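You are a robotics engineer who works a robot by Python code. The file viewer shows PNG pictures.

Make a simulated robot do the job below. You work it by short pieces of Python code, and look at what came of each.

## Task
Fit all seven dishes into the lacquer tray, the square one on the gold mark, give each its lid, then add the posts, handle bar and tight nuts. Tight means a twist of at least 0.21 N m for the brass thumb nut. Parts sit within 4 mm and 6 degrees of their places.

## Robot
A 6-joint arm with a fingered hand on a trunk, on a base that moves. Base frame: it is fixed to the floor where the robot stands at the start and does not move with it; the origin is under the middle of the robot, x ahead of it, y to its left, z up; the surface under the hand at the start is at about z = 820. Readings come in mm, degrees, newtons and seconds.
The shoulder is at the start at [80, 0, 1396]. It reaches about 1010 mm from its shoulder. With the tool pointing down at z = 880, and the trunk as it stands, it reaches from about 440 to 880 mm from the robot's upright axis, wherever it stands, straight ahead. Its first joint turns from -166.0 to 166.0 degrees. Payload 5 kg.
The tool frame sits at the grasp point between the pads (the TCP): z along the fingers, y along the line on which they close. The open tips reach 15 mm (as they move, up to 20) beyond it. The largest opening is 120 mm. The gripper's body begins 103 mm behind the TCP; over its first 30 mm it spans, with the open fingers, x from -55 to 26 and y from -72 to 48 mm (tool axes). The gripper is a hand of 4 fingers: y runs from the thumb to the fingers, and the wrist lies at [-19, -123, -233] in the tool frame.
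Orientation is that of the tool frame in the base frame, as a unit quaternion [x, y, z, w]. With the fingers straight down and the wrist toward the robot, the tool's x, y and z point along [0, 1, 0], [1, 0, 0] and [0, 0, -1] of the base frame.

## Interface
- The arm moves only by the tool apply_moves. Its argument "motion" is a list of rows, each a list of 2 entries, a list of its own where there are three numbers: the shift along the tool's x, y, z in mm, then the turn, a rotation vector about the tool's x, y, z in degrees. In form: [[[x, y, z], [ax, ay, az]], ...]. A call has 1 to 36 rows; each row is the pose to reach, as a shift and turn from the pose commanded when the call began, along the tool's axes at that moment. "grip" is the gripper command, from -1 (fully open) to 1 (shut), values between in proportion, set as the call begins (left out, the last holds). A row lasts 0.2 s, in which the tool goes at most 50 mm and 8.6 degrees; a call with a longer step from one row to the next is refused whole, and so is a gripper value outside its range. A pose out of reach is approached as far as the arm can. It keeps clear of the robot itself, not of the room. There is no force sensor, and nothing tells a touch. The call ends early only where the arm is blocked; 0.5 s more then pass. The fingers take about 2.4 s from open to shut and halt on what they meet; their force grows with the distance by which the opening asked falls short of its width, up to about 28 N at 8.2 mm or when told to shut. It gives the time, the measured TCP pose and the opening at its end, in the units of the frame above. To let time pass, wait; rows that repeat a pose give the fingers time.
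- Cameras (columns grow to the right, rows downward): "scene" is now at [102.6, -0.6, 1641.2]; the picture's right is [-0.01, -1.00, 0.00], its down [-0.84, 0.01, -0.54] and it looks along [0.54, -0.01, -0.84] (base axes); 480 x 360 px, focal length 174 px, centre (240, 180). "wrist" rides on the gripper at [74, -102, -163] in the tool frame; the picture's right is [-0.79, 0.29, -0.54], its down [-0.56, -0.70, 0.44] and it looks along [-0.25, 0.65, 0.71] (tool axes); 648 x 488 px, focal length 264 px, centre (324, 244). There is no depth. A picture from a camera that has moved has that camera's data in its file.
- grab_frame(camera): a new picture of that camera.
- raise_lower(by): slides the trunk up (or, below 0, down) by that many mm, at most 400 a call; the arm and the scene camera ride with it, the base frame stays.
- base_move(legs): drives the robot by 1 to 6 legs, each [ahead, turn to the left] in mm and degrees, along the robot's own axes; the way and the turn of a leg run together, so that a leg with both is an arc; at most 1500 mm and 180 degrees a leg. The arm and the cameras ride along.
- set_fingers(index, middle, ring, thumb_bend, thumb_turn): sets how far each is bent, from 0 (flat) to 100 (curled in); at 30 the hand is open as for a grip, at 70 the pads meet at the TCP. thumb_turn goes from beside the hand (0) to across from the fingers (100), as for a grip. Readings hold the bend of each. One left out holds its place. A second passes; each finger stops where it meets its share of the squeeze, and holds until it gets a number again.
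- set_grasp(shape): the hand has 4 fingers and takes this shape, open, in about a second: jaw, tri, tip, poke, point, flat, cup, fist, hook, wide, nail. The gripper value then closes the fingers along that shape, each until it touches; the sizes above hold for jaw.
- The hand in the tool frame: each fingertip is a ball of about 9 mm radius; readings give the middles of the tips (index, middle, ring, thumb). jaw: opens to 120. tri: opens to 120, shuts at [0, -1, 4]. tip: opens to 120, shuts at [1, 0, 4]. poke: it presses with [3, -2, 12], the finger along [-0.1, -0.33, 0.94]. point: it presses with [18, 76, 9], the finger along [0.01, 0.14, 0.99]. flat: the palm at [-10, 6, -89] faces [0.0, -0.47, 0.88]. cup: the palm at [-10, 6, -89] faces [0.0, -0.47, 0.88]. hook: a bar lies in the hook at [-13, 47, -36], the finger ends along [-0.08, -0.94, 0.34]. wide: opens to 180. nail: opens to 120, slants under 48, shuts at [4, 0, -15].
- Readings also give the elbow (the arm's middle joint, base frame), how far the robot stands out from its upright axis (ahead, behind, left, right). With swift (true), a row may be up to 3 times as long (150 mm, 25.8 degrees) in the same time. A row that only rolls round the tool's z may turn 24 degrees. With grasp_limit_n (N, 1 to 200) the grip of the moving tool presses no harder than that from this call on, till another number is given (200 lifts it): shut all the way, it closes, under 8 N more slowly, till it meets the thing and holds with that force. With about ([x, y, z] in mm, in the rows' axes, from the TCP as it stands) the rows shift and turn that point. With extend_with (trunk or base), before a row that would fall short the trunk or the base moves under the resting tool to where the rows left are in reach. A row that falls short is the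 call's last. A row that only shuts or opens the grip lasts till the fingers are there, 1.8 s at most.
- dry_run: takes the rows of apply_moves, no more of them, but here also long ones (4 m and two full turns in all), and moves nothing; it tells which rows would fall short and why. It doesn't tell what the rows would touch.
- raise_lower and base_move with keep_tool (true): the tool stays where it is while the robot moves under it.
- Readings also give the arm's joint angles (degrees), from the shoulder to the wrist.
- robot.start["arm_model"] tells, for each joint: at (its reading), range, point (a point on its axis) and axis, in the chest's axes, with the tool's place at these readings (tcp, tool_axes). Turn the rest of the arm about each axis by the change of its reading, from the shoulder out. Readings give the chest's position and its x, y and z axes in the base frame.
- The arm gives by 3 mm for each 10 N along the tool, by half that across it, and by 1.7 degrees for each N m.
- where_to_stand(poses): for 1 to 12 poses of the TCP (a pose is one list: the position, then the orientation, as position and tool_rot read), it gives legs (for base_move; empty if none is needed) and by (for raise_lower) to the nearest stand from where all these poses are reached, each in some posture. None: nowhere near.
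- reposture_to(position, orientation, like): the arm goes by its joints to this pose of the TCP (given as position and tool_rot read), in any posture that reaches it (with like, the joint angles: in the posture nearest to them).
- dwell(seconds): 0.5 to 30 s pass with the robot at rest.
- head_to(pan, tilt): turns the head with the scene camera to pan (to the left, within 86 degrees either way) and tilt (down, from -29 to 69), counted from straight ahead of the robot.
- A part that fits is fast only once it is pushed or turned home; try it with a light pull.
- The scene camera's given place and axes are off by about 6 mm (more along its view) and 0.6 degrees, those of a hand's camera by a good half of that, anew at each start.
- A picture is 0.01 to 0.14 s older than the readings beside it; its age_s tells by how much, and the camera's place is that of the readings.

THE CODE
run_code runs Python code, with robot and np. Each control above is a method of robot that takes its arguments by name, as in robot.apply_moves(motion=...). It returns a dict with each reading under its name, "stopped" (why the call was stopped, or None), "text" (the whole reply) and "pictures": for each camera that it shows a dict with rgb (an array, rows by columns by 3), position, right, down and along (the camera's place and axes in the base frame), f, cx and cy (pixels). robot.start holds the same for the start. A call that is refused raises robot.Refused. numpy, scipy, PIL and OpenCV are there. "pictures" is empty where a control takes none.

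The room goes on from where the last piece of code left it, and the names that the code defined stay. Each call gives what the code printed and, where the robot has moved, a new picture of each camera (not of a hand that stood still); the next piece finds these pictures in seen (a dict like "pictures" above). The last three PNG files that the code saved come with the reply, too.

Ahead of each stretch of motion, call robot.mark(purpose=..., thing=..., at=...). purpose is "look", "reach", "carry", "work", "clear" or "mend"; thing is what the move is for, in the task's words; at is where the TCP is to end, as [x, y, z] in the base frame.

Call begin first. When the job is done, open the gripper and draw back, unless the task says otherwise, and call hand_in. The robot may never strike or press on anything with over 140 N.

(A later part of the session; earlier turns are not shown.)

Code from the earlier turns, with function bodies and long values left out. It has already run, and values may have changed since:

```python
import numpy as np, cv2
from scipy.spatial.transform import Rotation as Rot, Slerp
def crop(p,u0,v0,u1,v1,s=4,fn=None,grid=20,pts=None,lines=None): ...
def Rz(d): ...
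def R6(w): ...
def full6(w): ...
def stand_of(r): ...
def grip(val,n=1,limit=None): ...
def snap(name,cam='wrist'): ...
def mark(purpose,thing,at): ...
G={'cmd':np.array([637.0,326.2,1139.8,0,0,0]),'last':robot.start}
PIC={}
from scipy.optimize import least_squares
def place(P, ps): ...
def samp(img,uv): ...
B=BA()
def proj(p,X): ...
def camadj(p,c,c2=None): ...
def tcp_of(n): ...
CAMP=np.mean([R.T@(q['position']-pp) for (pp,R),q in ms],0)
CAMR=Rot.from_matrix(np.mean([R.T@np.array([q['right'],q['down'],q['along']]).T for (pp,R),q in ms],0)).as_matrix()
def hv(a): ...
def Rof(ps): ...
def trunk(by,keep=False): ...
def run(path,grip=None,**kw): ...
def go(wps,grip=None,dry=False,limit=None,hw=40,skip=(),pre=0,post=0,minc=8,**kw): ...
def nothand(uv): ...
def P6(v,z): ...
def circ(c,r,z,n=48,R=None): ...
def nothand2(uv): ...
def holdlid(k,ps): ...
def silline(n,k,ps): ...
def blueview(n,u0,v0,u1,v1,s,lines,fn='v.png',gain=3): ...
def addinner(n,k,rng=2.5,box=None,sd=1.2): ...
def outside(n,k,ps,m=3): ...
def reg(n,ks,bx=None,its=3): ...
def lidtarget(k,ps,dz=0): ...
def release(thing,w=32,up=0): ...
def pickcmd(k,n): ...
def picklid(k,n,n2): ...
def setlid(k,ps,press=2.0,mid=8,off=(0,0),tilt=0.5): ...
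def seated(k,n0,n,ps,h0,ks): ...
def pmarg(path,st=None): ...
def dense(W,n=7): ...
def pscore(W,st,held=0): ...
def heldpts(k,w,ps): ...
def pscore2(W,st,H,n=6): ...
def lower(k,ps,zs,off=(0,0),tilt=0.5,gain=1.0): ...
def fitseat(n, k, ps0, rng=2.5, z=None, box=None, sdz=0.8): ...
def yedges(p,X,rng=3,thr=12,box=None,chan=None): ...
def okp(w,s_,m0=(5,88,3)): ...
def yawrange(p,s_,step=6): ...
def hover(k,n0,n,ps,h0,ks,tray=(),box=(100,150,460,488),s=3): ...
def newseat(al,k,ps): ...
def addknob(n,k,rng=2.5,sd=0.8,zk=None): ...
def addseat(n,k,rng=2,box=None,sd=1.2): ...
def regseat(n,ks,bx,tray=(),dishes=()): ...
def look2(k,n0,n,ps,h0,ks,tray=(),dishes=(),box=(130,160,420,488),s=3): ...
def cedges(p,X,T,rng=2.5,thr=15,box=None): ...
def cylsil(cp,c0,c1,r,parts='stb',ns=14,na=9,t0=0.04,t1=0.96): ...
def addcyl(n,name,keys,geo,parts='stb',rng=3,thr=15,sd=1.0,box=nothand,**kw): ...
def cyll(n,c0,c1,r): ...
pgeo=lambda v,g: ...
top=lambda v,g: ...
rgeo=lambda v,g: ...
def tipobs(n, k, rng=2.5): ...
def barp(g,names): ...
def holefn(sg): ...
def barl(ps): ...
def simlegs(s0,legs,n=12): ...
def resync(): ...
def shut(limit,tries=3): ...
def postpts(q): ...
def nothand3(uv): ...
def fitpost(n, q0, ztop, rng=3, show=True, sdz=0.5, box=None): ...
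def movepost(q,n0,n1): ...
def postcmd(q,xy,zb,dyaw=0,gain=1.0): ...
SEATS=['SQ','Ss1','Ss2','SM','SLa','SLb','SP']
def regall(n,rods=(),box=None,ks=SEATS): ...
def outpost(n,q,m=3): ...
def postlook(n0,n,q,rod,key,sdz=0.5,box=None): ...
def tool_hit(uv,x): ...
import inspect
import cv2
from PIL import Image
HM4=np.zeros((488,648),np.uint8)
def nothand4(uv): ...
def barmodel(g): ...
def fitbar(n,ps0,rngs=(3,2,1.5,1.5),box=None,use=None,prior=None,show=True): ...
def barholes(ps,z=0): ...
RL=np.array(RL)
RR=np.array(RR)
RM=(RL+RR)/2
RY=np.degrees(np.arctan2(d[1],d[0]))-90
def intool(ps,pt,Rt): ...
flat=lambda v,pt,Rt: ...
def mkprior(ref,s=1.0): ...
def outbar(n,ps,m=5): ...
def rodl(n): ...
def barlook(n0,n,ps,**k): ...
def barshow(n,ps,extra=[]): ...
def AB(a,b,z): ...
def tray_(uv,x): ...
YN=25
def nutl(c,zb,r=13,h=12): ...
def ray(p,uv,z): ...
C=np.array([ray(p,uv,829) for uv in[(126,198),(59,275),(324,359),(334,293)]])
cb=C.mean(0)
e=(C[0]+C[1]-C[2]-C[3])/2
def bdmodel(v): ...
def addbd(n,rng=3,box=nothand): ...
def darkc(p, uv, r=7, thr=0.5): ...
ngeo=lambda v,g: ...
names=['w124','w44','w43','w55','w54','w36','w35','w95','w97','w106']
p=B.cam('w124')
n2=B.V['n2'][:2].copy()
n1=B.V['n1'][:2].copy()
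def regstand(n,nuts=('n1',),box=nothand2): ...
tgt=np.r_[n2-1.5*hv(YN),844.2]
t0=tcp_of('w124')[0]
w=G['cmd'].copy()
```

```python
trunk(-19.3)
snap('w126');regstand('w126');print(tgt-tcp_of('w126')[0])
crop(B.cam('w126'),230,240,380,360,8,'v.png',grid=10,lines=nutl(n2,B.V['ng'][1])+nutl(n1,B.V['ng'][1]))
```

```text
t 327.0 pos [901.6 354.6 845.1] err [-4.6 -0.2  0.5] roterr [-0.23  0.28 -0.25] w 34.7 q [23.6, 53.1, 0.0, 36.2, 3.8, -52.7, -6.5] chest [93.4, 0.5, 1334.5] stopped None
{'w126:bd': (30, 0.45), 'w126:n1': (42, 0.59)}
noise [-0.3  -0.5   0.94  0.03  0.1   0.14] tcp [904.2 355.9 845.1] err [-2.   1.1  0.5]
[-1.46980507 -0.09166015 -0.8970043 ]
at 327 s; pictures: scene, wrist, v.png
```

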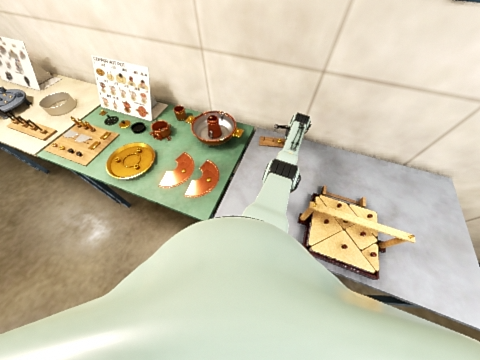

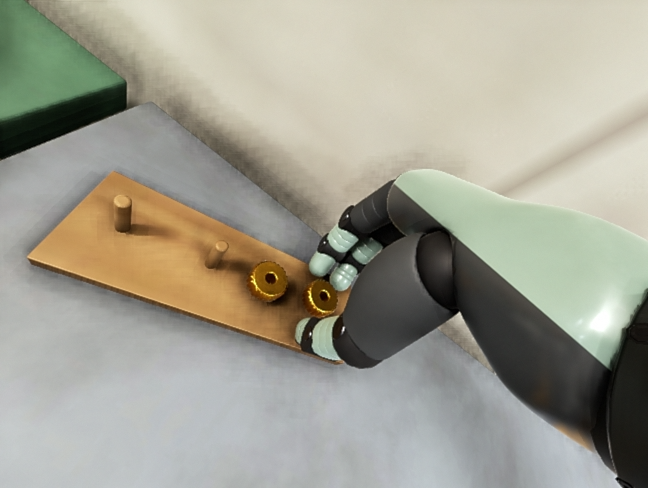

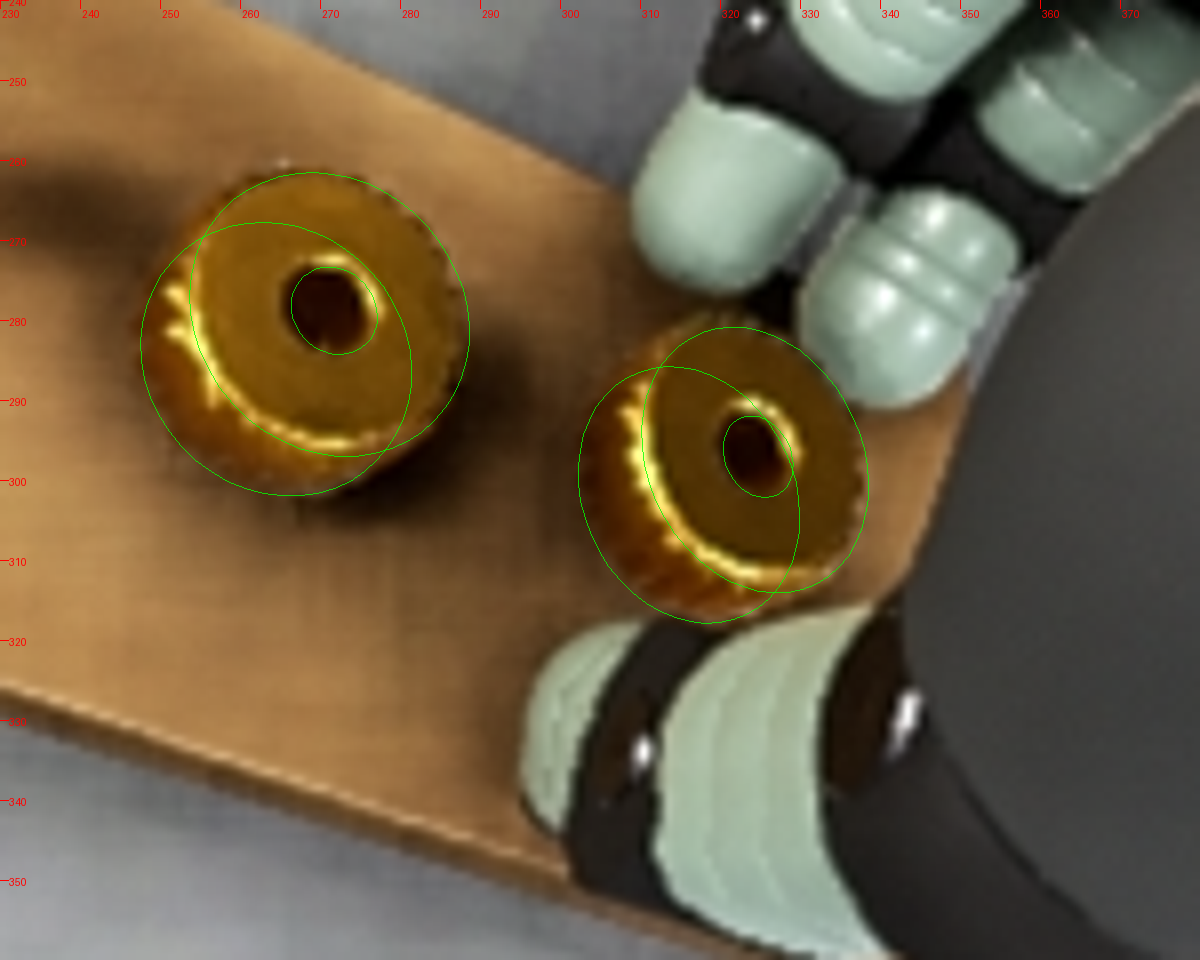

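```python
grip(1,n=3,limit=12);print(G['last']['fingertips'])
snap('w127');regstand('w127');print(PIC['w127']['read']['fingertips'],PIC['w127']['read']['width'])
crop(B.cam('w127'),230,240,380,360,8,'v.png',grid=10,lines=nutl(n2,B.V['ng'][1])+nutl(n1,B.V['ng'][1]))
```

```text
t 328.1 pos [901.2 354.6 845.2] err [-5.  -0.2  0.6] roterr [-0.17  0.38 -0.25] w 18.3 q [23.5, 53.0, 0.0, 36.4, 3.8, -52.9, -6.5] chest [93.4, 0.6, 1334.5] stopped None
[[10.7, 18.9, 4.5], [-11.0, 17.8, 5.6], [-32.6, -8.2, -67.6], [0.7, -21.4, 4.5]]
{'w127:bd': (32, 0.42), 'w127:n1': (43, 0.64)}
noise [-0.13 -0.59  0.59 -0.02  0.12  0.18] tcp [903.5 355.7 845.6] err [-2.7  0.9  1. ]
[[10.7, 18.9, 4.5], [-11.0, 17.8, 5.6], [-32.6, -8.2, -67.6], [0.7, -21.4, 4.5]] 18.3
at 328 s; pictures: scene, wrist, v.png
```

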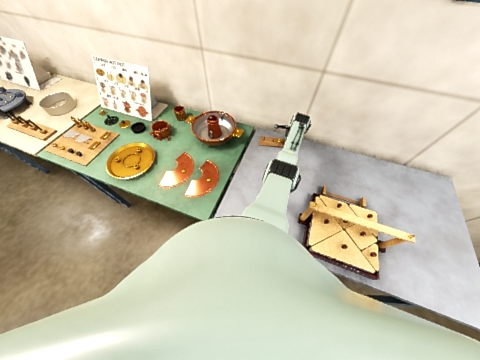

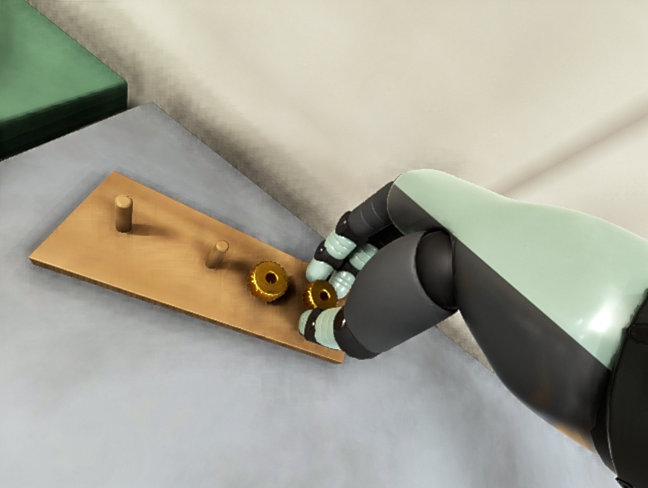

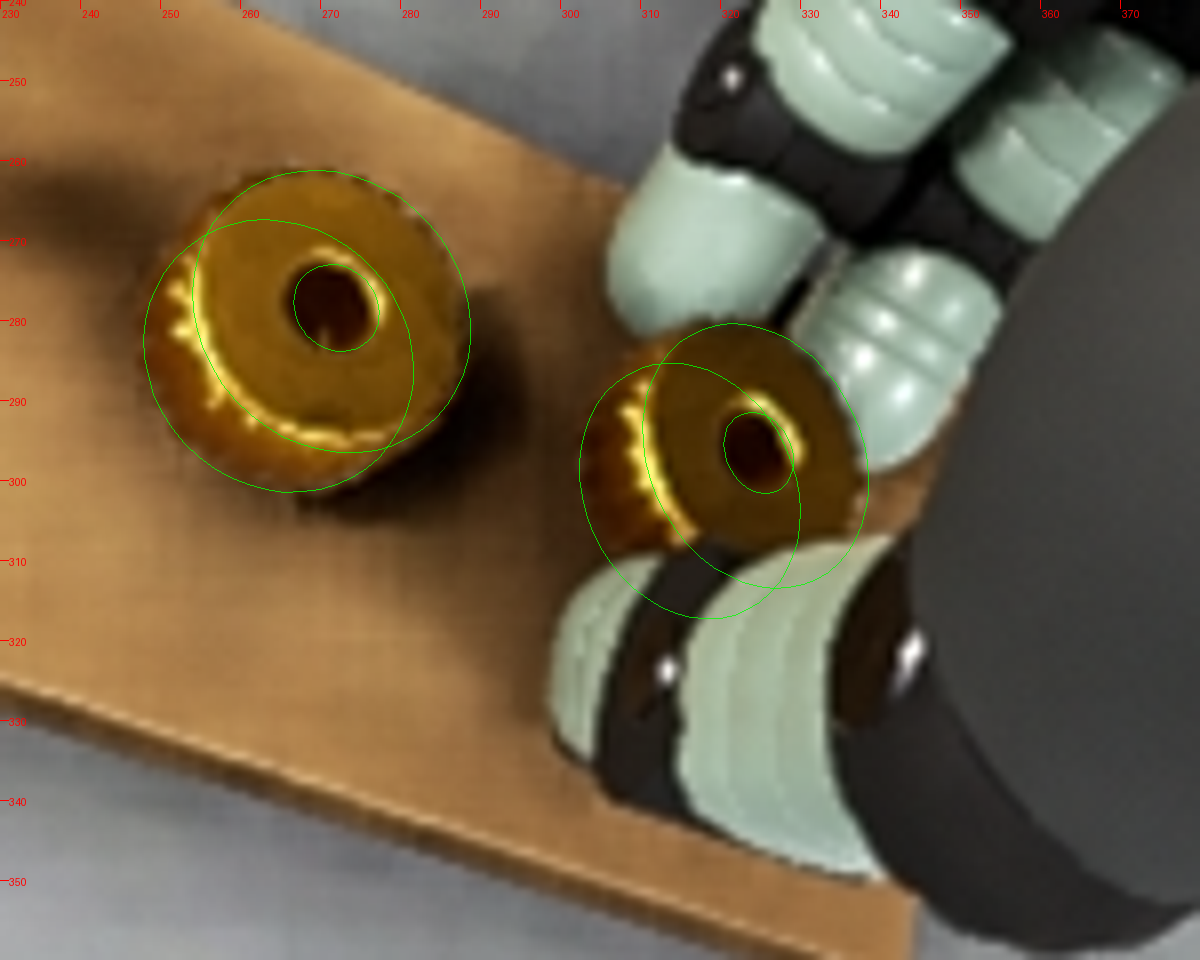

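```python
pt,Rt=tcp_of('w127');NT=Rt.T@(np.r_[n2,845.3]-pt);print('nut top centre in tool',NT)
mark('carry','thumb nut',[*RR,1012])
trunk(205)
snap('w128');print(G['last']['fingertips'])
a=Image.fromarray(PIC['w127']['rgb'][255:335,285:365]).resize((640,640),Image.BICUBIC);b=Image.fromarray(PIC['w128']['rgb'][255:335,285:365]).resize((640,640),Image.BICUBIC)
W=Image.new('RGB',(1280,640));W.paste(a,(0,0));W.paste(b,(640,0));W.save('v.png')
for n in('w127','w128'): print(darkc(PIC[n],(324.5,296),7))
```

```text
nut top centre in tool [0.39723045 0.83075107 0.29378049]
t 331.4 pos [ 902.6  355.9 1049. ] err [-3.6  1.1 -0.1] roterr [-0.23  0.28 -0.25] w 18.6 q [23.5, 52.9, 0.0, 36.7, 3.8, -52.9, -6.4] chest [94.3, 1.2, 1539.0] stopped None
[[10.7, 18.9, 4.5], [-11.3, 17.3, 4.8], [-33.3, -4.7, -78.1], [0.7, -20.1, 4.7]]
[323.41925277 295.86273405]
[322.7598542  294.31569904]
at 331 s; pictures: scene, wrist, v.png
```

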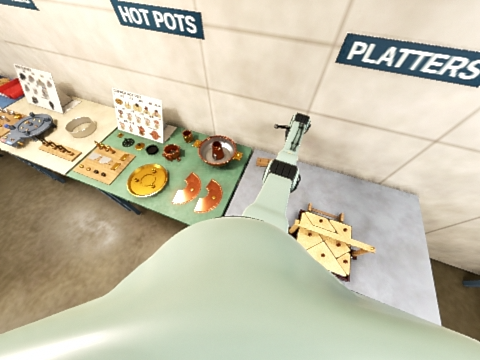

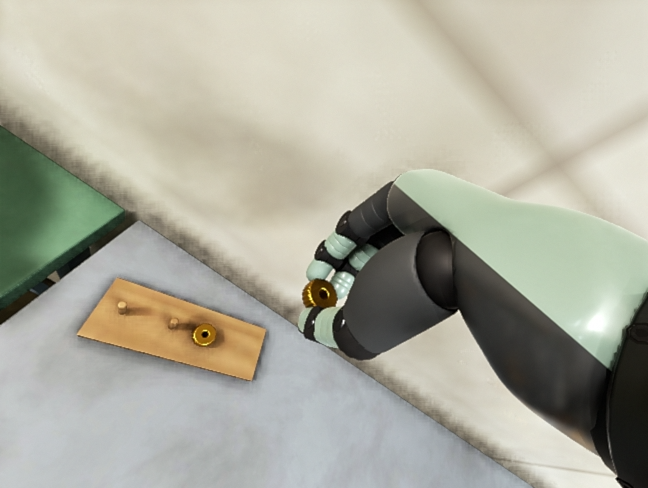

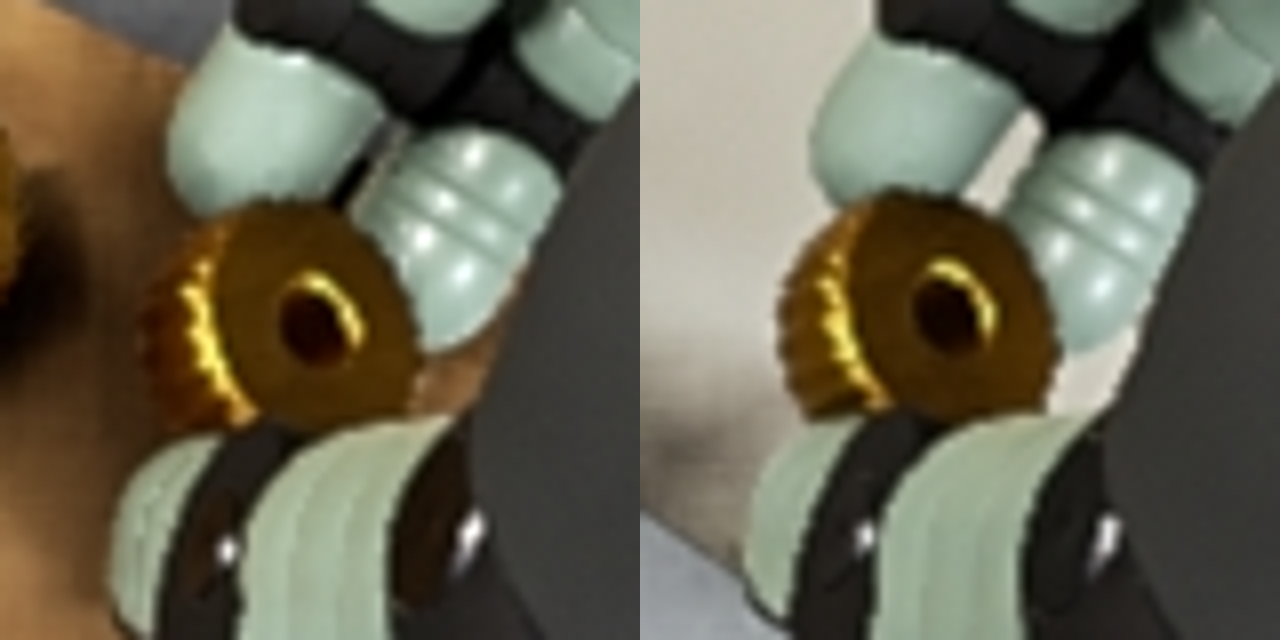

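```python
def toolray(uv,z):
    d=CAMR@np.array([(uv[0]-324)/264,(uv[1]-244)/264,1]);return CAMP+d*(z-CAMP[2])/d[2]
def toolproj(X):
    c=CAMR.T@(np.array(X)-CAMP);return np.array([324+264*c[0]/c[2],244+264*c[1]/c[2]])
print(toolproj(NT),toolray(darkc(PIC['w127'],(324.5,296)),NT[2]),toolray(darkc(PIC['w128'],(324.5,295)),NT[2]))
DOFF=darkc(PIC['w127'],(324.5,296))-toolproj(NT)
NT2=toolray(darkc(PIC['w128'],(324.5,295))-DOFF,NT[2]);print(NT2)
YS=70
wh=full6([0,0,1023,YS]);wh[:2]=RR-(R6(wh)@NT2)[:2]+[3.3,2.5];wh[2]+=2
wa=wh.copy();wa[:2]+=60*(G['cmd'][:2]-wh[:2])/np.linalg.norm(G['cmd'][:2]-wh[:2]);wa[2]=1042;wa[3]=66
path=go([wa,wh],dry=True);print(path.round(0)[-6:])
st=stand_of(G['last']);print(st,yawrange([*RR,1012],st,3))
s_=list(st);s_[3]=1515;print(yawrange([*RR,995],s_,3))
```

```text
[323.36356486 297.915213  ] [0.92190702 2.40314135 0.29378049] [1.87475628 3.25045977 0.29378049]
[1.34506754 1.67191163 0.29378049]
rows 18 ik err 0.0 qmin [  25.   32.    0.   39.    5. -104. -107.] qmax [ 84.  52.   0.  76.  38. -54.  -9.] maxstep 8.5
clear {'rodR': (10, 'thumb', 17), 'postR': (31, 'thumb', 17), 'barR': (13, 'thumb', 17)} every row is in reach
[[ 734. -120. 1043.   60.    0.    0.]
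 [ 719. -160. 1043.   63.    0.    0.]
 [ 704. -201. 1041.   65.    0.    0.]
 [ 692. -235. 1034.   68.    0.    0.]
 [ 684. -256. 1027.   69.    0.    0.]
 [ 681. -264. 1025.   70.    0.    0.]]
(94.3, 1.2, np.float64(43.14011143271373), 1539.0) (240, -160, 80)
(240, -160, 80)
at 331 s; pictures: scene, wrist
```

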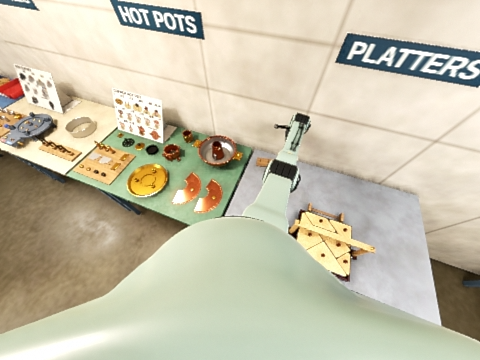

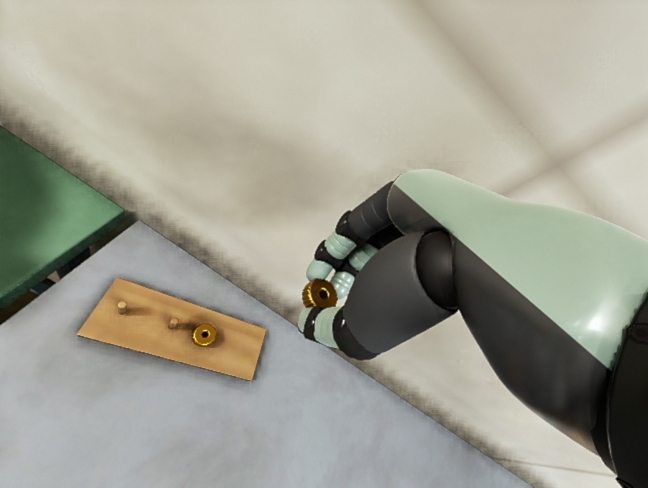

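```python
p=B.cam('w127');pt,Rt=tcp_of('w127');CPc=Rt.T@(p['position']-pt);CRc=Rt.T@np.array([p['right'],p['down'],p['along']]).T
def toolray(uv,z):
    d=CRc@np.array([(uv[0]-p['cx'])/p['f'],(uv[1]-p['cy'])/p['f'],1]);return CPc+d*(z-CPc[2])/d[2]
CF=(p['f'],p['cx'],p['cy'])
def toolray(uv,z):
    d=CRc@np.array([(uv[0]-CF[1])/CF[0],(uv[1]-CF[2])/CF[0],1]);return CPc+d*(z-CPc[2])/d[2]
def toolproj(X):
    c=CRc.T@(np.array(X)-CPc);return np.array([CF[1]+CF[0]*c[0]/c[2],CF[2]+CF[0]*c[1]/c[2]])
DOFF=darkc(PIC['w127'],(324.5,296))-toolproj(NT);print('DOFF',DOFF,CF)
go([wa,wh],minc=5)
snap('w129');p=B.cam('w129');print(G['last']['fingertips'],darkc(p,(323,294.5)))
crop(p,0,0,648,488,2,'v.png',lines=barl(np.r_[RM,977.3,RY,0,0])+rodl('w129'))
```

```text
DOFF [-1.54914266 -0.66721149] (np.float64(264.1311064116307), 324.0, 244.0)
rows 18 ik err 0.0 qmin [  25.   32.    0.   39.    5. -104. -107.] qmax [ 84.  52.   0.  76.  38. -54.  -9.] maxstep 8.5
clear {'rodR': (10, 'thumb', 17), 'postR': (31, 'thumb', 17), 'barR': (13, 'thumb', 17)} every row is in reach
t 335.5 pos [ 677.  -263.2 1025.3] err [-4.2  0.9  0.3] roterr [0.   0.   0.19] w 17.7 q [84.5, 48.2, 0.0, 41.9, 35.1, -102.9, -107.4] chest [94.0, 1.0, 1539.0] stopped None
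[[11.0, 18.0, 5.9], [-11.3, 17.3, 4.8], [-33.3, -4.7, -78.1], [-0.7, -19.7, 3.7]] [323.42686693 295.12507019]
at 335 s; pictures: scene, wrist, v.png
```

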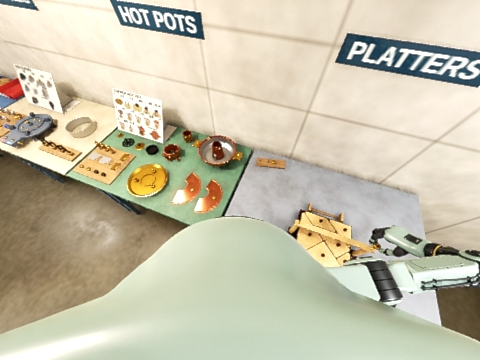

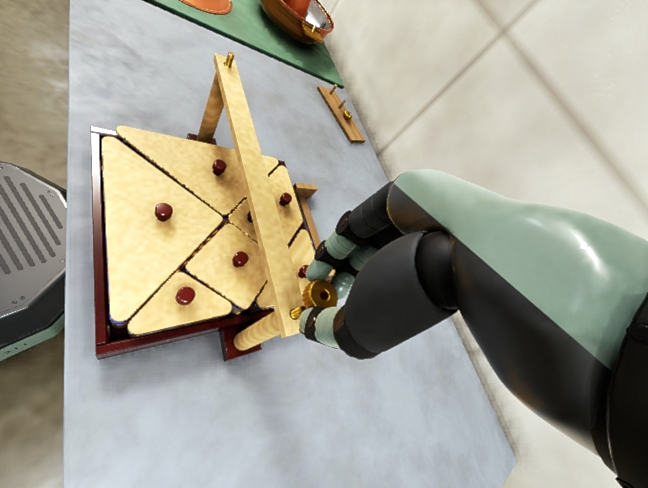

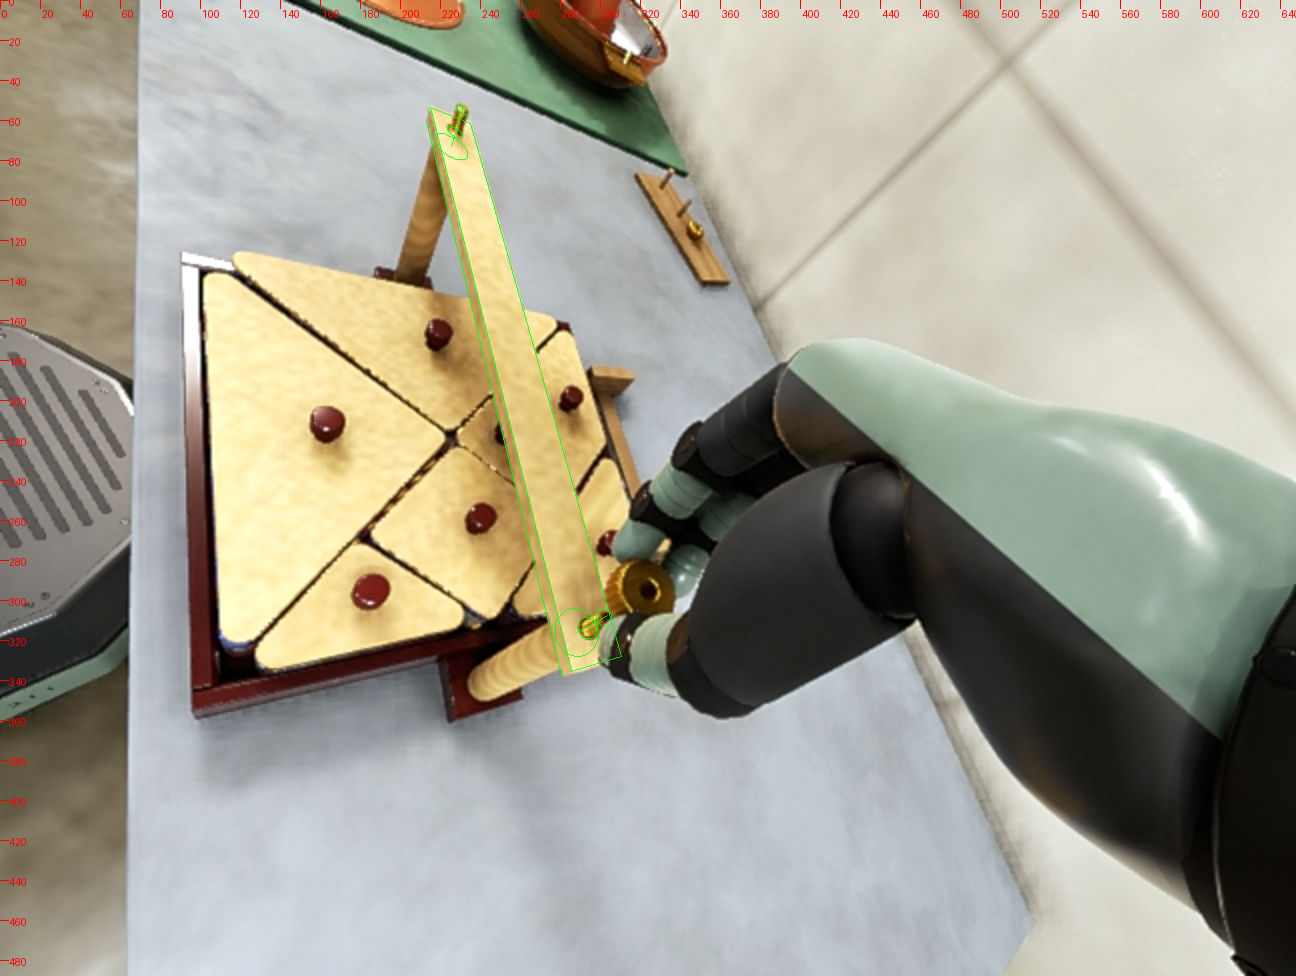

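```python
B.V['barS']=np.array([*RM,977.4,RY,0,0.])
def addbarS(n,rng=2,box=nothand2):
    P=PIC[n];p=B.cam(n);g=B.V['bg'];Xl,Tl,K=barmodel(g);v=B.V['barS']
    side=np.sign((Rof(v).T@(p['position']-v[:3]))[0]);Xl=Xl.copy()
    Xl[K=='nearb',0]=side*g[2]
    m=np.isin(K,['far','near','endL','endR'])&((np.arange(len(K))%2==0)|np.isin(K,['endL','endR']));Xl,Tl=Xl[m],Tl[m]
    o=cedges(p,Xl@Rof(v).T+v[:3],Tl@Rof(v).T,rng,25,box);B.blocks.pop(n+':barS',None)
    if o is None: return
    B.add(n+':barS',B.camkeys(n)+['barS'],lambda c,c2,v:((proj(camadj(P,c,c2),Xl[o[0]]@Rof(v).T+v[:3])-o[1])*o[2]).sum(1)/0.7)
B.add('barSp',['barS'],lambda v:np.r_[v[4]/0.3,v[5]/0.5])
def postmask(n,ps,m=4):
    M=np.zeros((488,648),np.uint8);g=B.V['bg'];p=B.cam(n)
    parts=[np.array([[x,y,z] for x in(-g[2],g[2]) for y in(-g[1],g[1]) for z in(0,-g[3])])@Rof(ps).T+ps[:3]]
    for r in(RL,RR): parts.append(np.r_[circ(r,11.5,839),circ(r,11.5,968)]);parts.append(np.r_[circ(r,14,977),circ(r,14,997)])
    for P in parts:
        P=P[(P-p['position'])@p['along']>20]
        if len(P)>2: cv2.fillConvexPoly(M,cv2.convexHull(np.clip(proj(p,P),-3000,3000).astype(np.int32)),1)
    M=cv2.dilate(M,np.ones((2*m+1,2*m+1),np.uint8))|HM4;M[275:320,298:345]=1
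    return lambda uv:1<uv[0]<646 and 1<uv[1]<486 and not M[int(uv[1]),int(uv[0])]
nonut=lambda uv:nothand4(uv) and not(296<uv[0]<345 and 274<uv[1]<325)
def regtop(n,free=()):
    B.cam(n)
    for it in range(3):
        bx=postmask(n,B.V['barS'],[6,4,3][it])
        for k in SEATS:
            c=proj(B.cam(n),np.array([[*place([B.V['k'+k]],P6(B.V[k],868))[0][:2],880]]))[0]
            if all(bx(c+d) for d in([0,0],[8,0],[-8,0],[0,8],[0,-8])): addknob(n,k,rng=[4,2.5,2][it])
            else: B.blocks.pop(n+':k'+k,None)
            if it: addseat(n,k,box=bx,rng=2)
        addbarS(n,[4,2.5,2][it],nonut)
        B.solve(2,free=['n_'+n]+(list(free) if it==2 else []))
    B.rms(n+':');print('noise',B.V['n_'+n].round(2),'tcp',tcp_of(n)[0].round(1),'err',(tcp_of(n)[0]-G['cmd'][:3]).round(1))
addbarS('w123',2);regtop('w129',['barS']);B.solve(2);print(B.V['barS'],tcp_of('w129')[0],B.V['rL'],B.V['rR'])
def nutlines(n,NTv,H=17.3):
    pt,Rt=tcp_of(n);f=lambda r,z:(np.array([[NTv[0]+r*np.cos(a),NTv[1]+r*np.sin(a),NTv[2]+z] for a in np.linspace(0,2*np.pi,40)])@Rt.T+pt)
    return [f(13,0.8),f(13,11.5),f(4.3,0)]
def studl(r): return [circ(r,3.75,z) for z in(977.4,994.5)]+[np.array([[*r,977.4],[*r,1030]])]
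NT3=toolray(darkc(PIC['w129'],(323,295))-DOFF,NT[2]);print(NT3)
crop(B.cam('w129'),275,270,345,340,14,'v.png',grid=10,lines=nutlines('w129',NT3)+studl(RR)+barl(B.V['barS']))
crop(B.cam('w129'),275,270,345,340,14,'v2.png',grid=10)
```

```text
{'w129:kSQ': (22, 0.22), 'w129:kSs2': (23, 0.41), 'w129:kSLa': (23, 0.24), 'w129:kSLb': (23, 0.58), 'w129:SQ': (36, 0.39), 'w129:Ss1': (16, 0.16), 'w129:Ss2': (58, 0.26), 'w129:SM': (8, 0.04), 'w129:SLa': (57, 0.25), 'w129:SLb': (8, 0.93), 'w129:SP': (61, 0.14), 'w129:barS': (52, 0.21)}
noise [-0.37 -0.81  1.   -0.1  -0.05  0.02] tcp [ 678.7 -263.6 1025.2] err [-2.5  0.5  0.2]
[ 617.42053496 -115.35062135  978.34499707   21.71547226    0.07210837   -0.24952983] [ 678.71283502 -263.74860651 1025.25468184] [558.16265331  36.03899745] [ 677.34685821 -264.77557805]
[0.60432308 1.39206214 0.29378049]
at 335 s; pictures: v.png, v2.png
```

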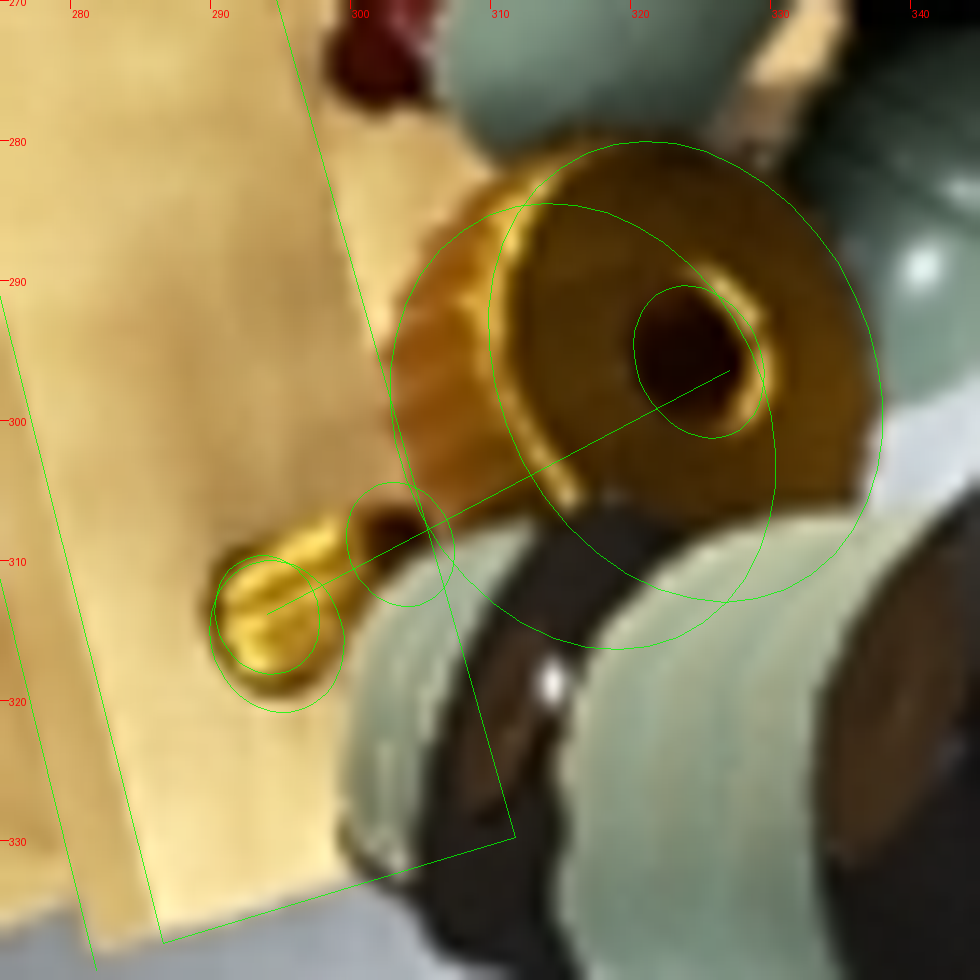

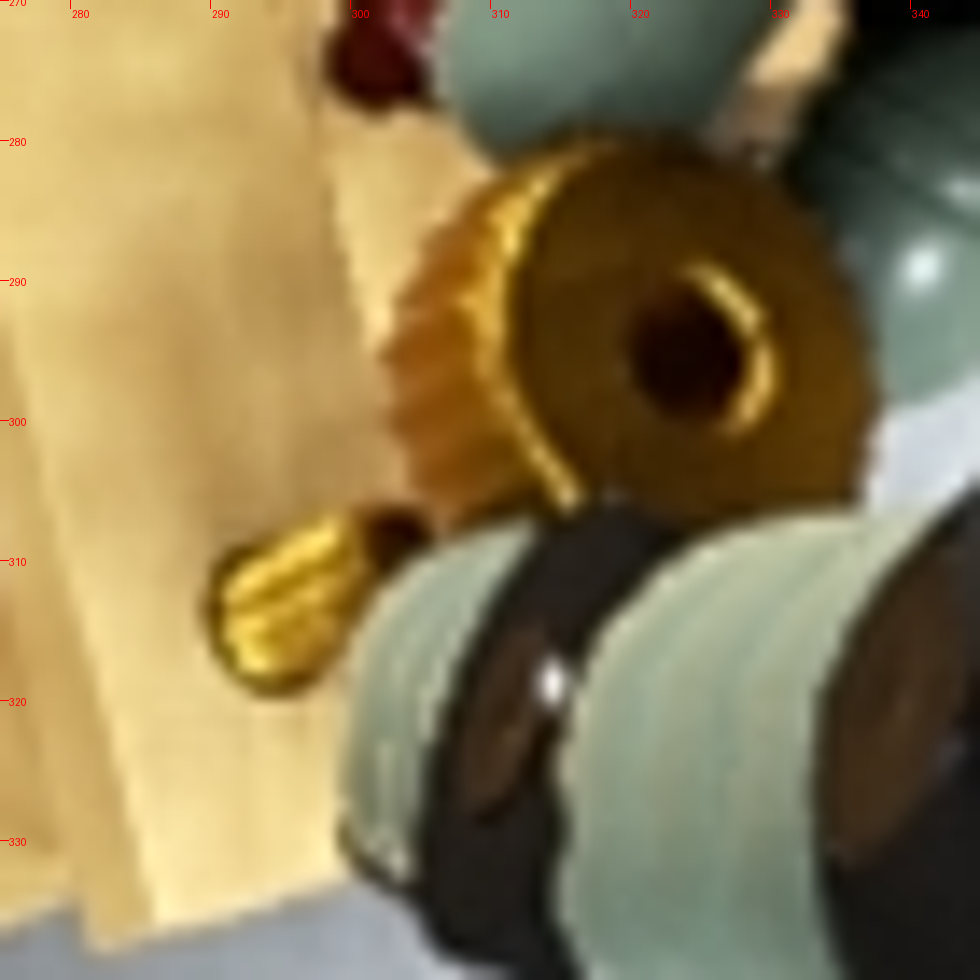

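```python
DOFF=DOFF+[0.5,0.5]
def nutpos(n,uv0=(323,295),z=None):
    z=NT[2] if z is None else z
    t=toolray(darkc(PIC[n],uv0)-DOFF,z);pt,Rt=tcp_of(n);top=pt+Rt@t;bot=pt+Rt@(t+[0,0,17.3])
    print('nut in tool',t.round(2),'top',top.round(1),'bottom',bot.round(1),'tool z',Rt[:,2].round(4));return t,top,bot
t,top,bot=nutpos('w129')
p=B.cam('w129');RRs=ray(p,(294.3,314.4),977.9)[:2];print('stud foot from picture',RRs,'model',RR,B.V['rR'])
print('off',bot[:2]-RR,bot[:2]-RRs)
```

```text
nut in tool [1.14 1.52 0.29] top [ 678.2 -261.9 1025. ] bottom [ 678.2 -261.9 1007.7] tool z [ 0.0018  0.002  -1.    ]
stud foot from picture [ 677.15753574 -265.20450687] model [ 677.20762    -264.61707893] [ 677.34685821 -264.77557805]
off [0.97681963 2.72123551] [1.0269039  3.30866345]
at 335 s; pictures: none, as the robot has not moved
```

```python
RRs=np.array([677.25,-264.9])
w=G['cmd'].copy();w[:2]-=bot[:2]-RRs;w[2]-=8.7
run(np.array([G['cmd']*0.35+w*0.65,w]))
def nutlook(n,rod,uv0=(323,295),z=None):
    snap(n);regtop(n);t,top,bot=nutpos(n,uv0,z);print('off',(bot[:2]-rod).round(1),G['last']['fingertips'])
    crop(B.cam(n),275,270,345,340,12,'v.png',grid=10,lines=nutlines(n,t)+studl(rod)+barl(B.V['barS']));a=Image.open('v.png').copy()
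    crop(B.cam(n),275,270,345,340,12,'v.png',grid=10);b=Image.open('v.png').copy();W=Image.new('RGB',(a.width*2,a.height));W.paste(a,(0,0));W.paste(b,(a.width,0));W.save('v.png')
    return t,top,bot
t,top,bot=nutlook('w130',RRs)
```

```text
t 336.2 pos [ 676.3 -268.5 1016.6] err [-4.  -1.3  0.3] roterr [0.02 0.11 0.19] w 17.2 q [84.8, 49.1, 0.0, 38.5, 34.7, -101.1, -109.1] chest [93.6, 0.0, 1537.4] stopped None
{'w130:kSQ': (22, 0.25), 'w130:kSs2': (23, 0.65), 'w130:kSLa': (22, 0.25), 'w130:kSLb': (21, 0.55), 'w130:SQ': (37, 0.62), 'w130:Ss1': (18, 0.28), 'w130:Ss2': (58, 0.14), 'w130:SM': (8, 0.15), 'w130:SLa': (57, 0.24), 'w130:SLb': (7, 1.03), 'w130:SP': (57, 0.19), 'w130:barS': (52, 0.4)}
noise [-0.22 -0.43  0.06 -0.05  0.02 -0.15] tcp [ 677.8 -267.9 1016. ] err [-2.4 -0.8 -0.3]
nut in tool [0.77 2.42 0.29] top [ 677.9 -265.4 1015.7] bottom [ 677.9 -265.4  998.4] tool z [-0.0009  0.0012 -1.    ]
off [ 0.7 -0.5] [[12.3, 18.1, 4.9], [-12.2, 18.2, 4.7], [-33.3, -4.7, -78.1], [-1.1, -18.6, 3.0]]
at 336 s; pictures: scene, wrist, v.png
```

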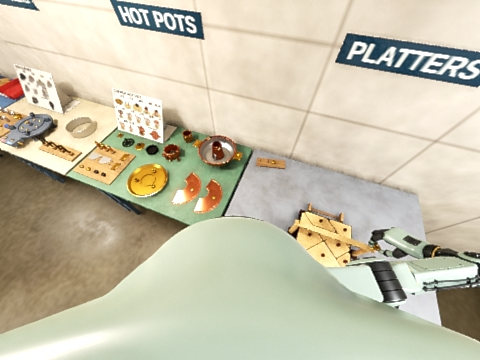

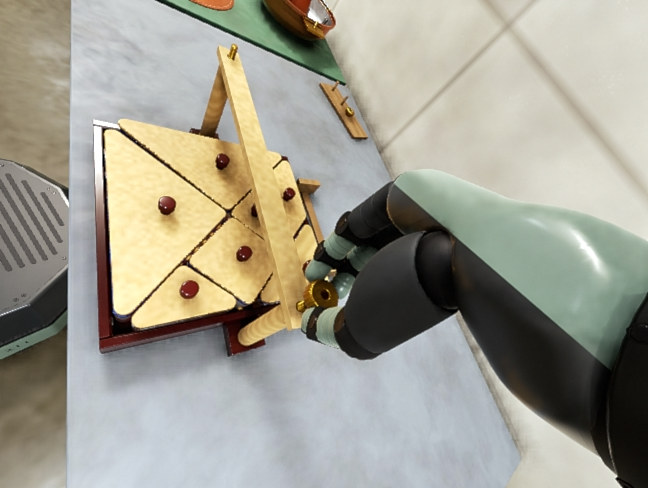

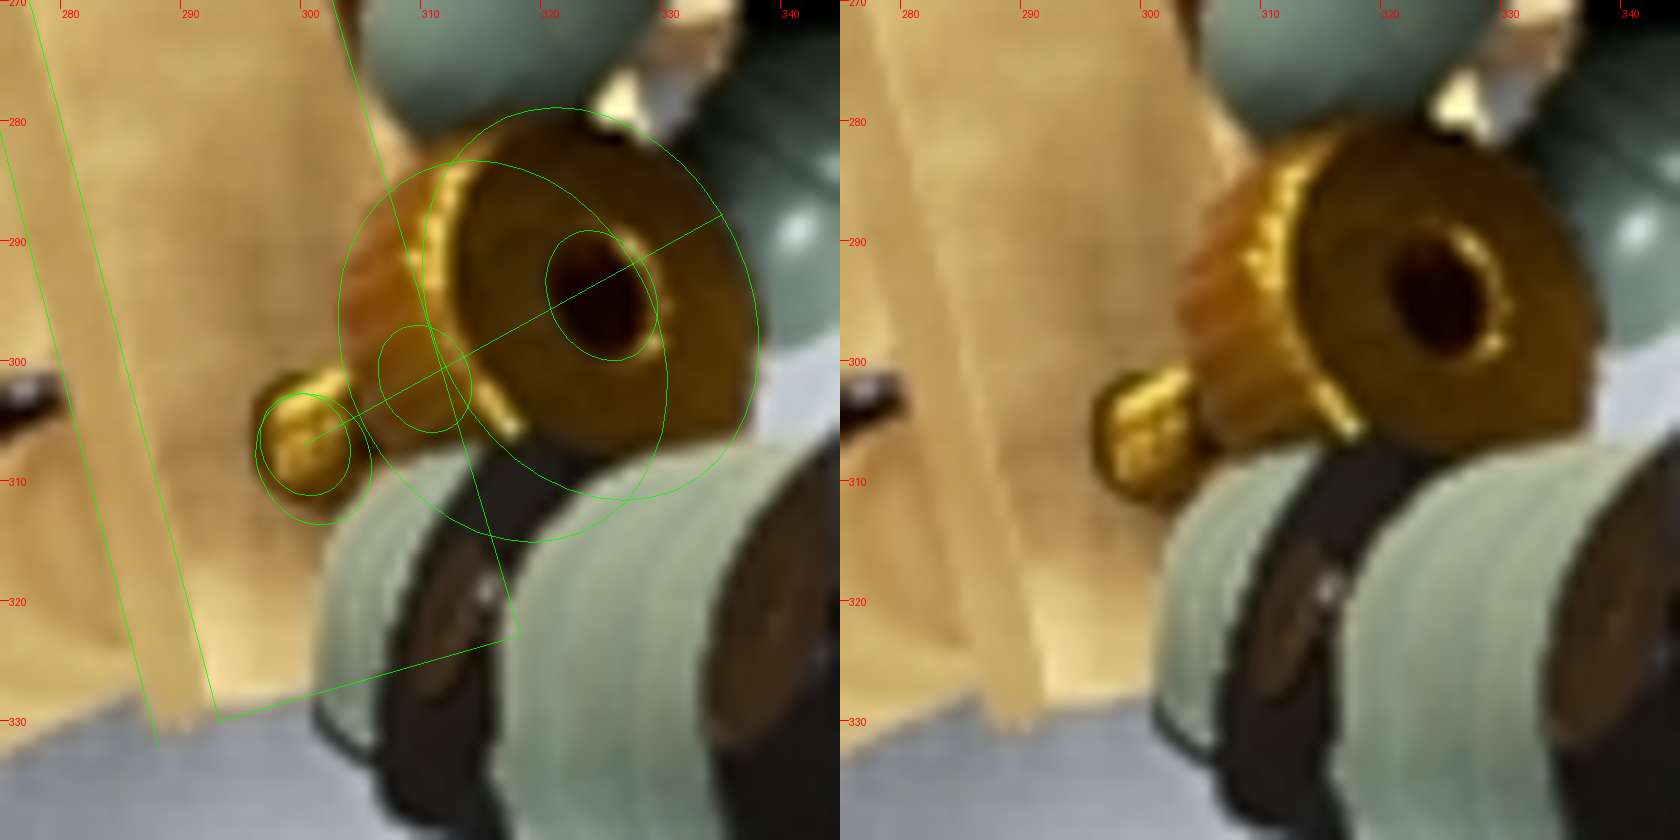

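```python
p=B.cam('w130');print('stud foot',ray(p,(300.3,306.8),977.9))
ims=[Image.fromarray(PIC[n]['rgb'][272:318,296:346]).resize((600,552),Image.BICUBIC) for n in('w127','w128','w129','w130')]
W=Image.new('RGB',(1200,1104))
for i,im in enumerate(ims): W.paste(im,(600*(i%2),552*(i//2)))
W.save('v.png')
# ridge of the bright top chamfer + outer silhouette
from scipy.ndimage import map_coordinates as mc
def nutfit(n,v0,free_tilt=True,RH=11.9,ZH=0.5,prn=True,zfix=True):
    I=PIC[n]['rgb'].astype(float);v=np.array(v0,float)
    def pts(v,r,z,A):
        R=Rot.from_rotvec([v[3],v[4],0],degrees=True).as_matrix();return np.array([toolproj(v[:3]+R@[r*np.cos(a),r*np.sin(a),z]) for a in np.radians(A)])
    groups=[('ridge',RH,ZH,np.arange(-50,36,7.)),('far',12.9,1.2,np.arange(60,206,9.)),('bot',12.9,10.5,np.arange(-35,20,7.))]
    for it in range(3):
        O=[]
        for k,r,z,A in groups:
            uv=pts(v,r,z,A);tt=pts(v,r,z,A+1)-uv;tt/=np.linalg.norm(tt,axis=1)[:,None];nn=np.c_[tt[:,1],-tt[:,0]];s=np.arange(-2.5,2.51,0.1)
            for a,u,n_,t_ in zip(A,uv,nn,tt):
                pr=np.array([np.mean([mc(I[...,ch],[u[1]+s*n_[1]+j*t_[1]-0.5+PXO,u[0]+s*n_[0]+j*t_[0]-0.5+PXO],order=3) for j in(-0.7,0,0.7)],0) for ch in range(3)])
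                g=pr[:2].sum(0) if k=='ridge' else np.r_[0,0,0,np.linalg.norm(pr[:,6:]-pr[:,:-6],axis=0),0,0,0]
                i=np.argmax(g)
                if 4<i<len(s)-5 and (g[i]-np.min(g[3:-3])>(70 if k=='ridge' else 10)): O.append((k,r,z,a,u+s[i]*n_,n_))
        def res(x):
            r_=[((pts(x,r,z,[a])[0]-u)@n_)/(0.25 if k=='ridge' else 0.35 if k=='far' else 0.5) for k,r,z,a,u,n_ in O]
            return np.r_[r_,(x[2]-v0[2])/(0.2 if zfix else 3),x[3:]/(15 if free_tilt else 0.05)]
        f=least_squares(res,v,loss='soft_l1');v=f.x
    sd=np.sqrt(np.diag(np.linalg.inv(f.jac.T@f.jac)));K=np.array([o[0] for o in O])
    if prn: print(n,v.round(2),'sd',sd.round(2),{k:(int((K==k).sum()),round(float(f.fun[:len(O)][K==k].mean()),2),round(float(f.fun[:len(O)][K==k].std()),2)) for k in('ridge','far','bot') if (K==k).any()})
    return v
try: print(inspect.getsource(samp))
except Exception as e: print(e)
PXO=0.5
for n in('w127','w128','w129','w130'): nutfit(n,[1,1.5,0.3,0,0])
```

```text
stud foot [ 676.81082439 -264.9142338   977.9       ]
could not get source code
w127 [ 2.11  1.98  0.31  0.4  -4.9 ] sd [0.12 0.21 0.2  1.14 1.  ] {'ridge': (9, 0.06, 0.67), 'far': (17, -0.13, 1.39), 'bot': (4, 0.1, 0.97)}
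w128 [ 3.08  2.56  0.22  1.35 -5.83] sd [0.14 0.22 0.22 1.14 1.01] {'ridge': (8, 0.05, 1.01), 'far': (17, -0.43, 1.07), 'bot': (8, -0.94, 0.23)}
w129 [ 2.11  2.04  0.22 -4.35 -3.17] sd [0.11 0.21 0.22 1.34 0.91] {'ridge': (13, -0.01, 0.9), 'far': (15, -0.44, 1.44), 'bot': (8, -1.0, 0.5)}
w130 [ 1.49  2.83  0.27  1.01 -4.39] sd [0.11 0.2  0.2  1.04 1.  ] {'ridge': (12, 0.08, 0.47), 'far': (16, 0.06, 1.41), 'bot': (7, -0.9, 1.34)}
at 336 s; pictures: v.png
```

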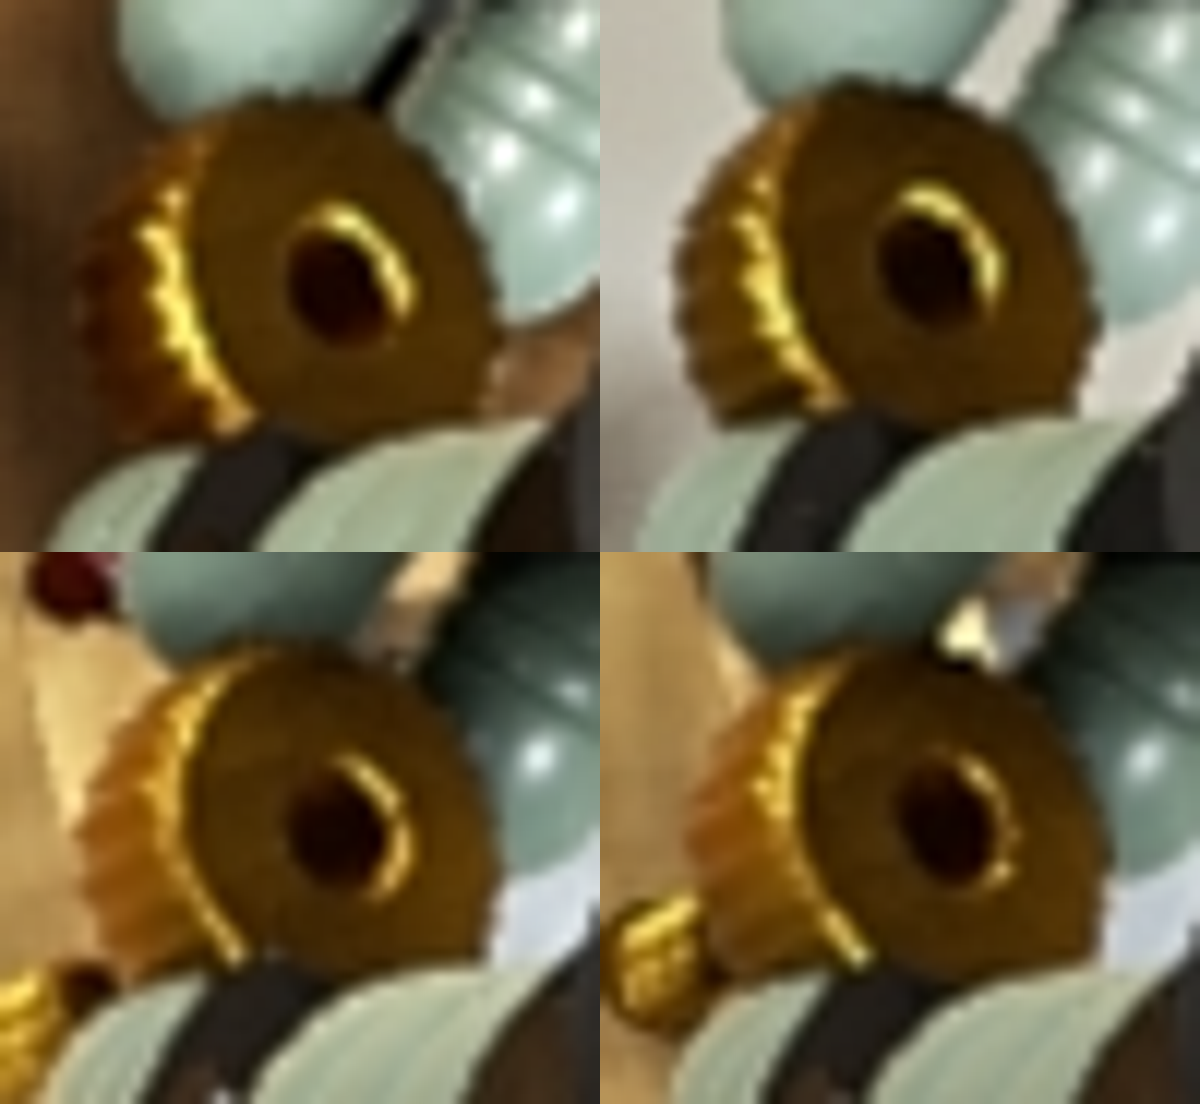

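```python
I=np.arange(100.).reshape(10,10);print(samp(I,np.array([[3.,4.],[3.5,4.5]])))
for PXO in(0.0,):
    for n in('w127','w128','w129','w130'): v=nutfit(n,[1,1.5,0.3,0,0]);v=nutfit(n,[1,1.5,0.3,0,0],free_tilt=False)
pt,Rt=tcp_of('w130');print(pt+Rt@v[:3])
```

```text
[37.5 43. ]
w127 [ 1.56  1.8   0.31  0.04 -4.62] sd [0.12 0.21 0.2  1.16 1.  ] {'ridge': (9, 0.04, 0.69), 'far': (17, -0.12, 1.36), 'bot': (4, 0.09, 0.98)}
w127 [ 1.68  1.61  0.13 -0.01 -0.02] sd [0.16 0.26 0.3  0.05 0.05] {'ridge': (9, -1.27, 0.88), 'far': (17, -1.13, 1.66), 'bot': (3, 1.34, 1.08)}
w128 [ 2.54  2.44  0.22  1.37 -5.97] sd [0.14 0.22 0.22 1.14 1.01] {'ridge': (8, 0.0, 1.12), 'far': (17, -0.41, 1.03), 'bot': (8, -0.94, 0.23)}
w128 [ 2.42  1.93  0.08 -0.01 -0.02] sd [0.18 0.29 0.36 0.05 0.06] {'ridge': (8, -1.97, 1.3), 'far': (17, -1.56, 1.96), 'bot': (8, 0.15, 0.37)}
w129 [ 1.59  1.95  0.24 -4.5  -3.13] sd [0.11 0.2  0.21 1.36 0.93] {'ridge': (13, 0.03, 0.89), 'far': (16, -0.07, 2.04), 'bot': (8, -0.96, 0.5)}
w129 [ 1.7   1.96  0.16 -0.01 -0.01] sd [0.13 0.25 0.27 0.05 0.05] {'ridge': (13, -1.04, 1.64), 'far': (16, -1.55, 2.54), 'bot': (8, -0.02, 0.6)}
w130 [ 0.94  2.7   0.27  0.87 -4.45] sd [0.11 0.2  0.2  1.04 1.  ] {'ridge': (12, 0.09, 0.52), 'far': (16, 0.08, 1.41), 'bot': (7, -0.89, 1.38)}
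w130 [ 1.1   2.41  0.17 -0.   -0.01] sd [0.12 0.21 0.26 0.05 0.05] {'ridge': (12, -0.47, 0.57), 'far': (16, -1.3, 2.3), 'bot': (7, -0.04, 0.9)}
[ 677.61550173 -265.29395458 1015.79162953]
at 336 s; pictures: none, as the robot has not moved
```

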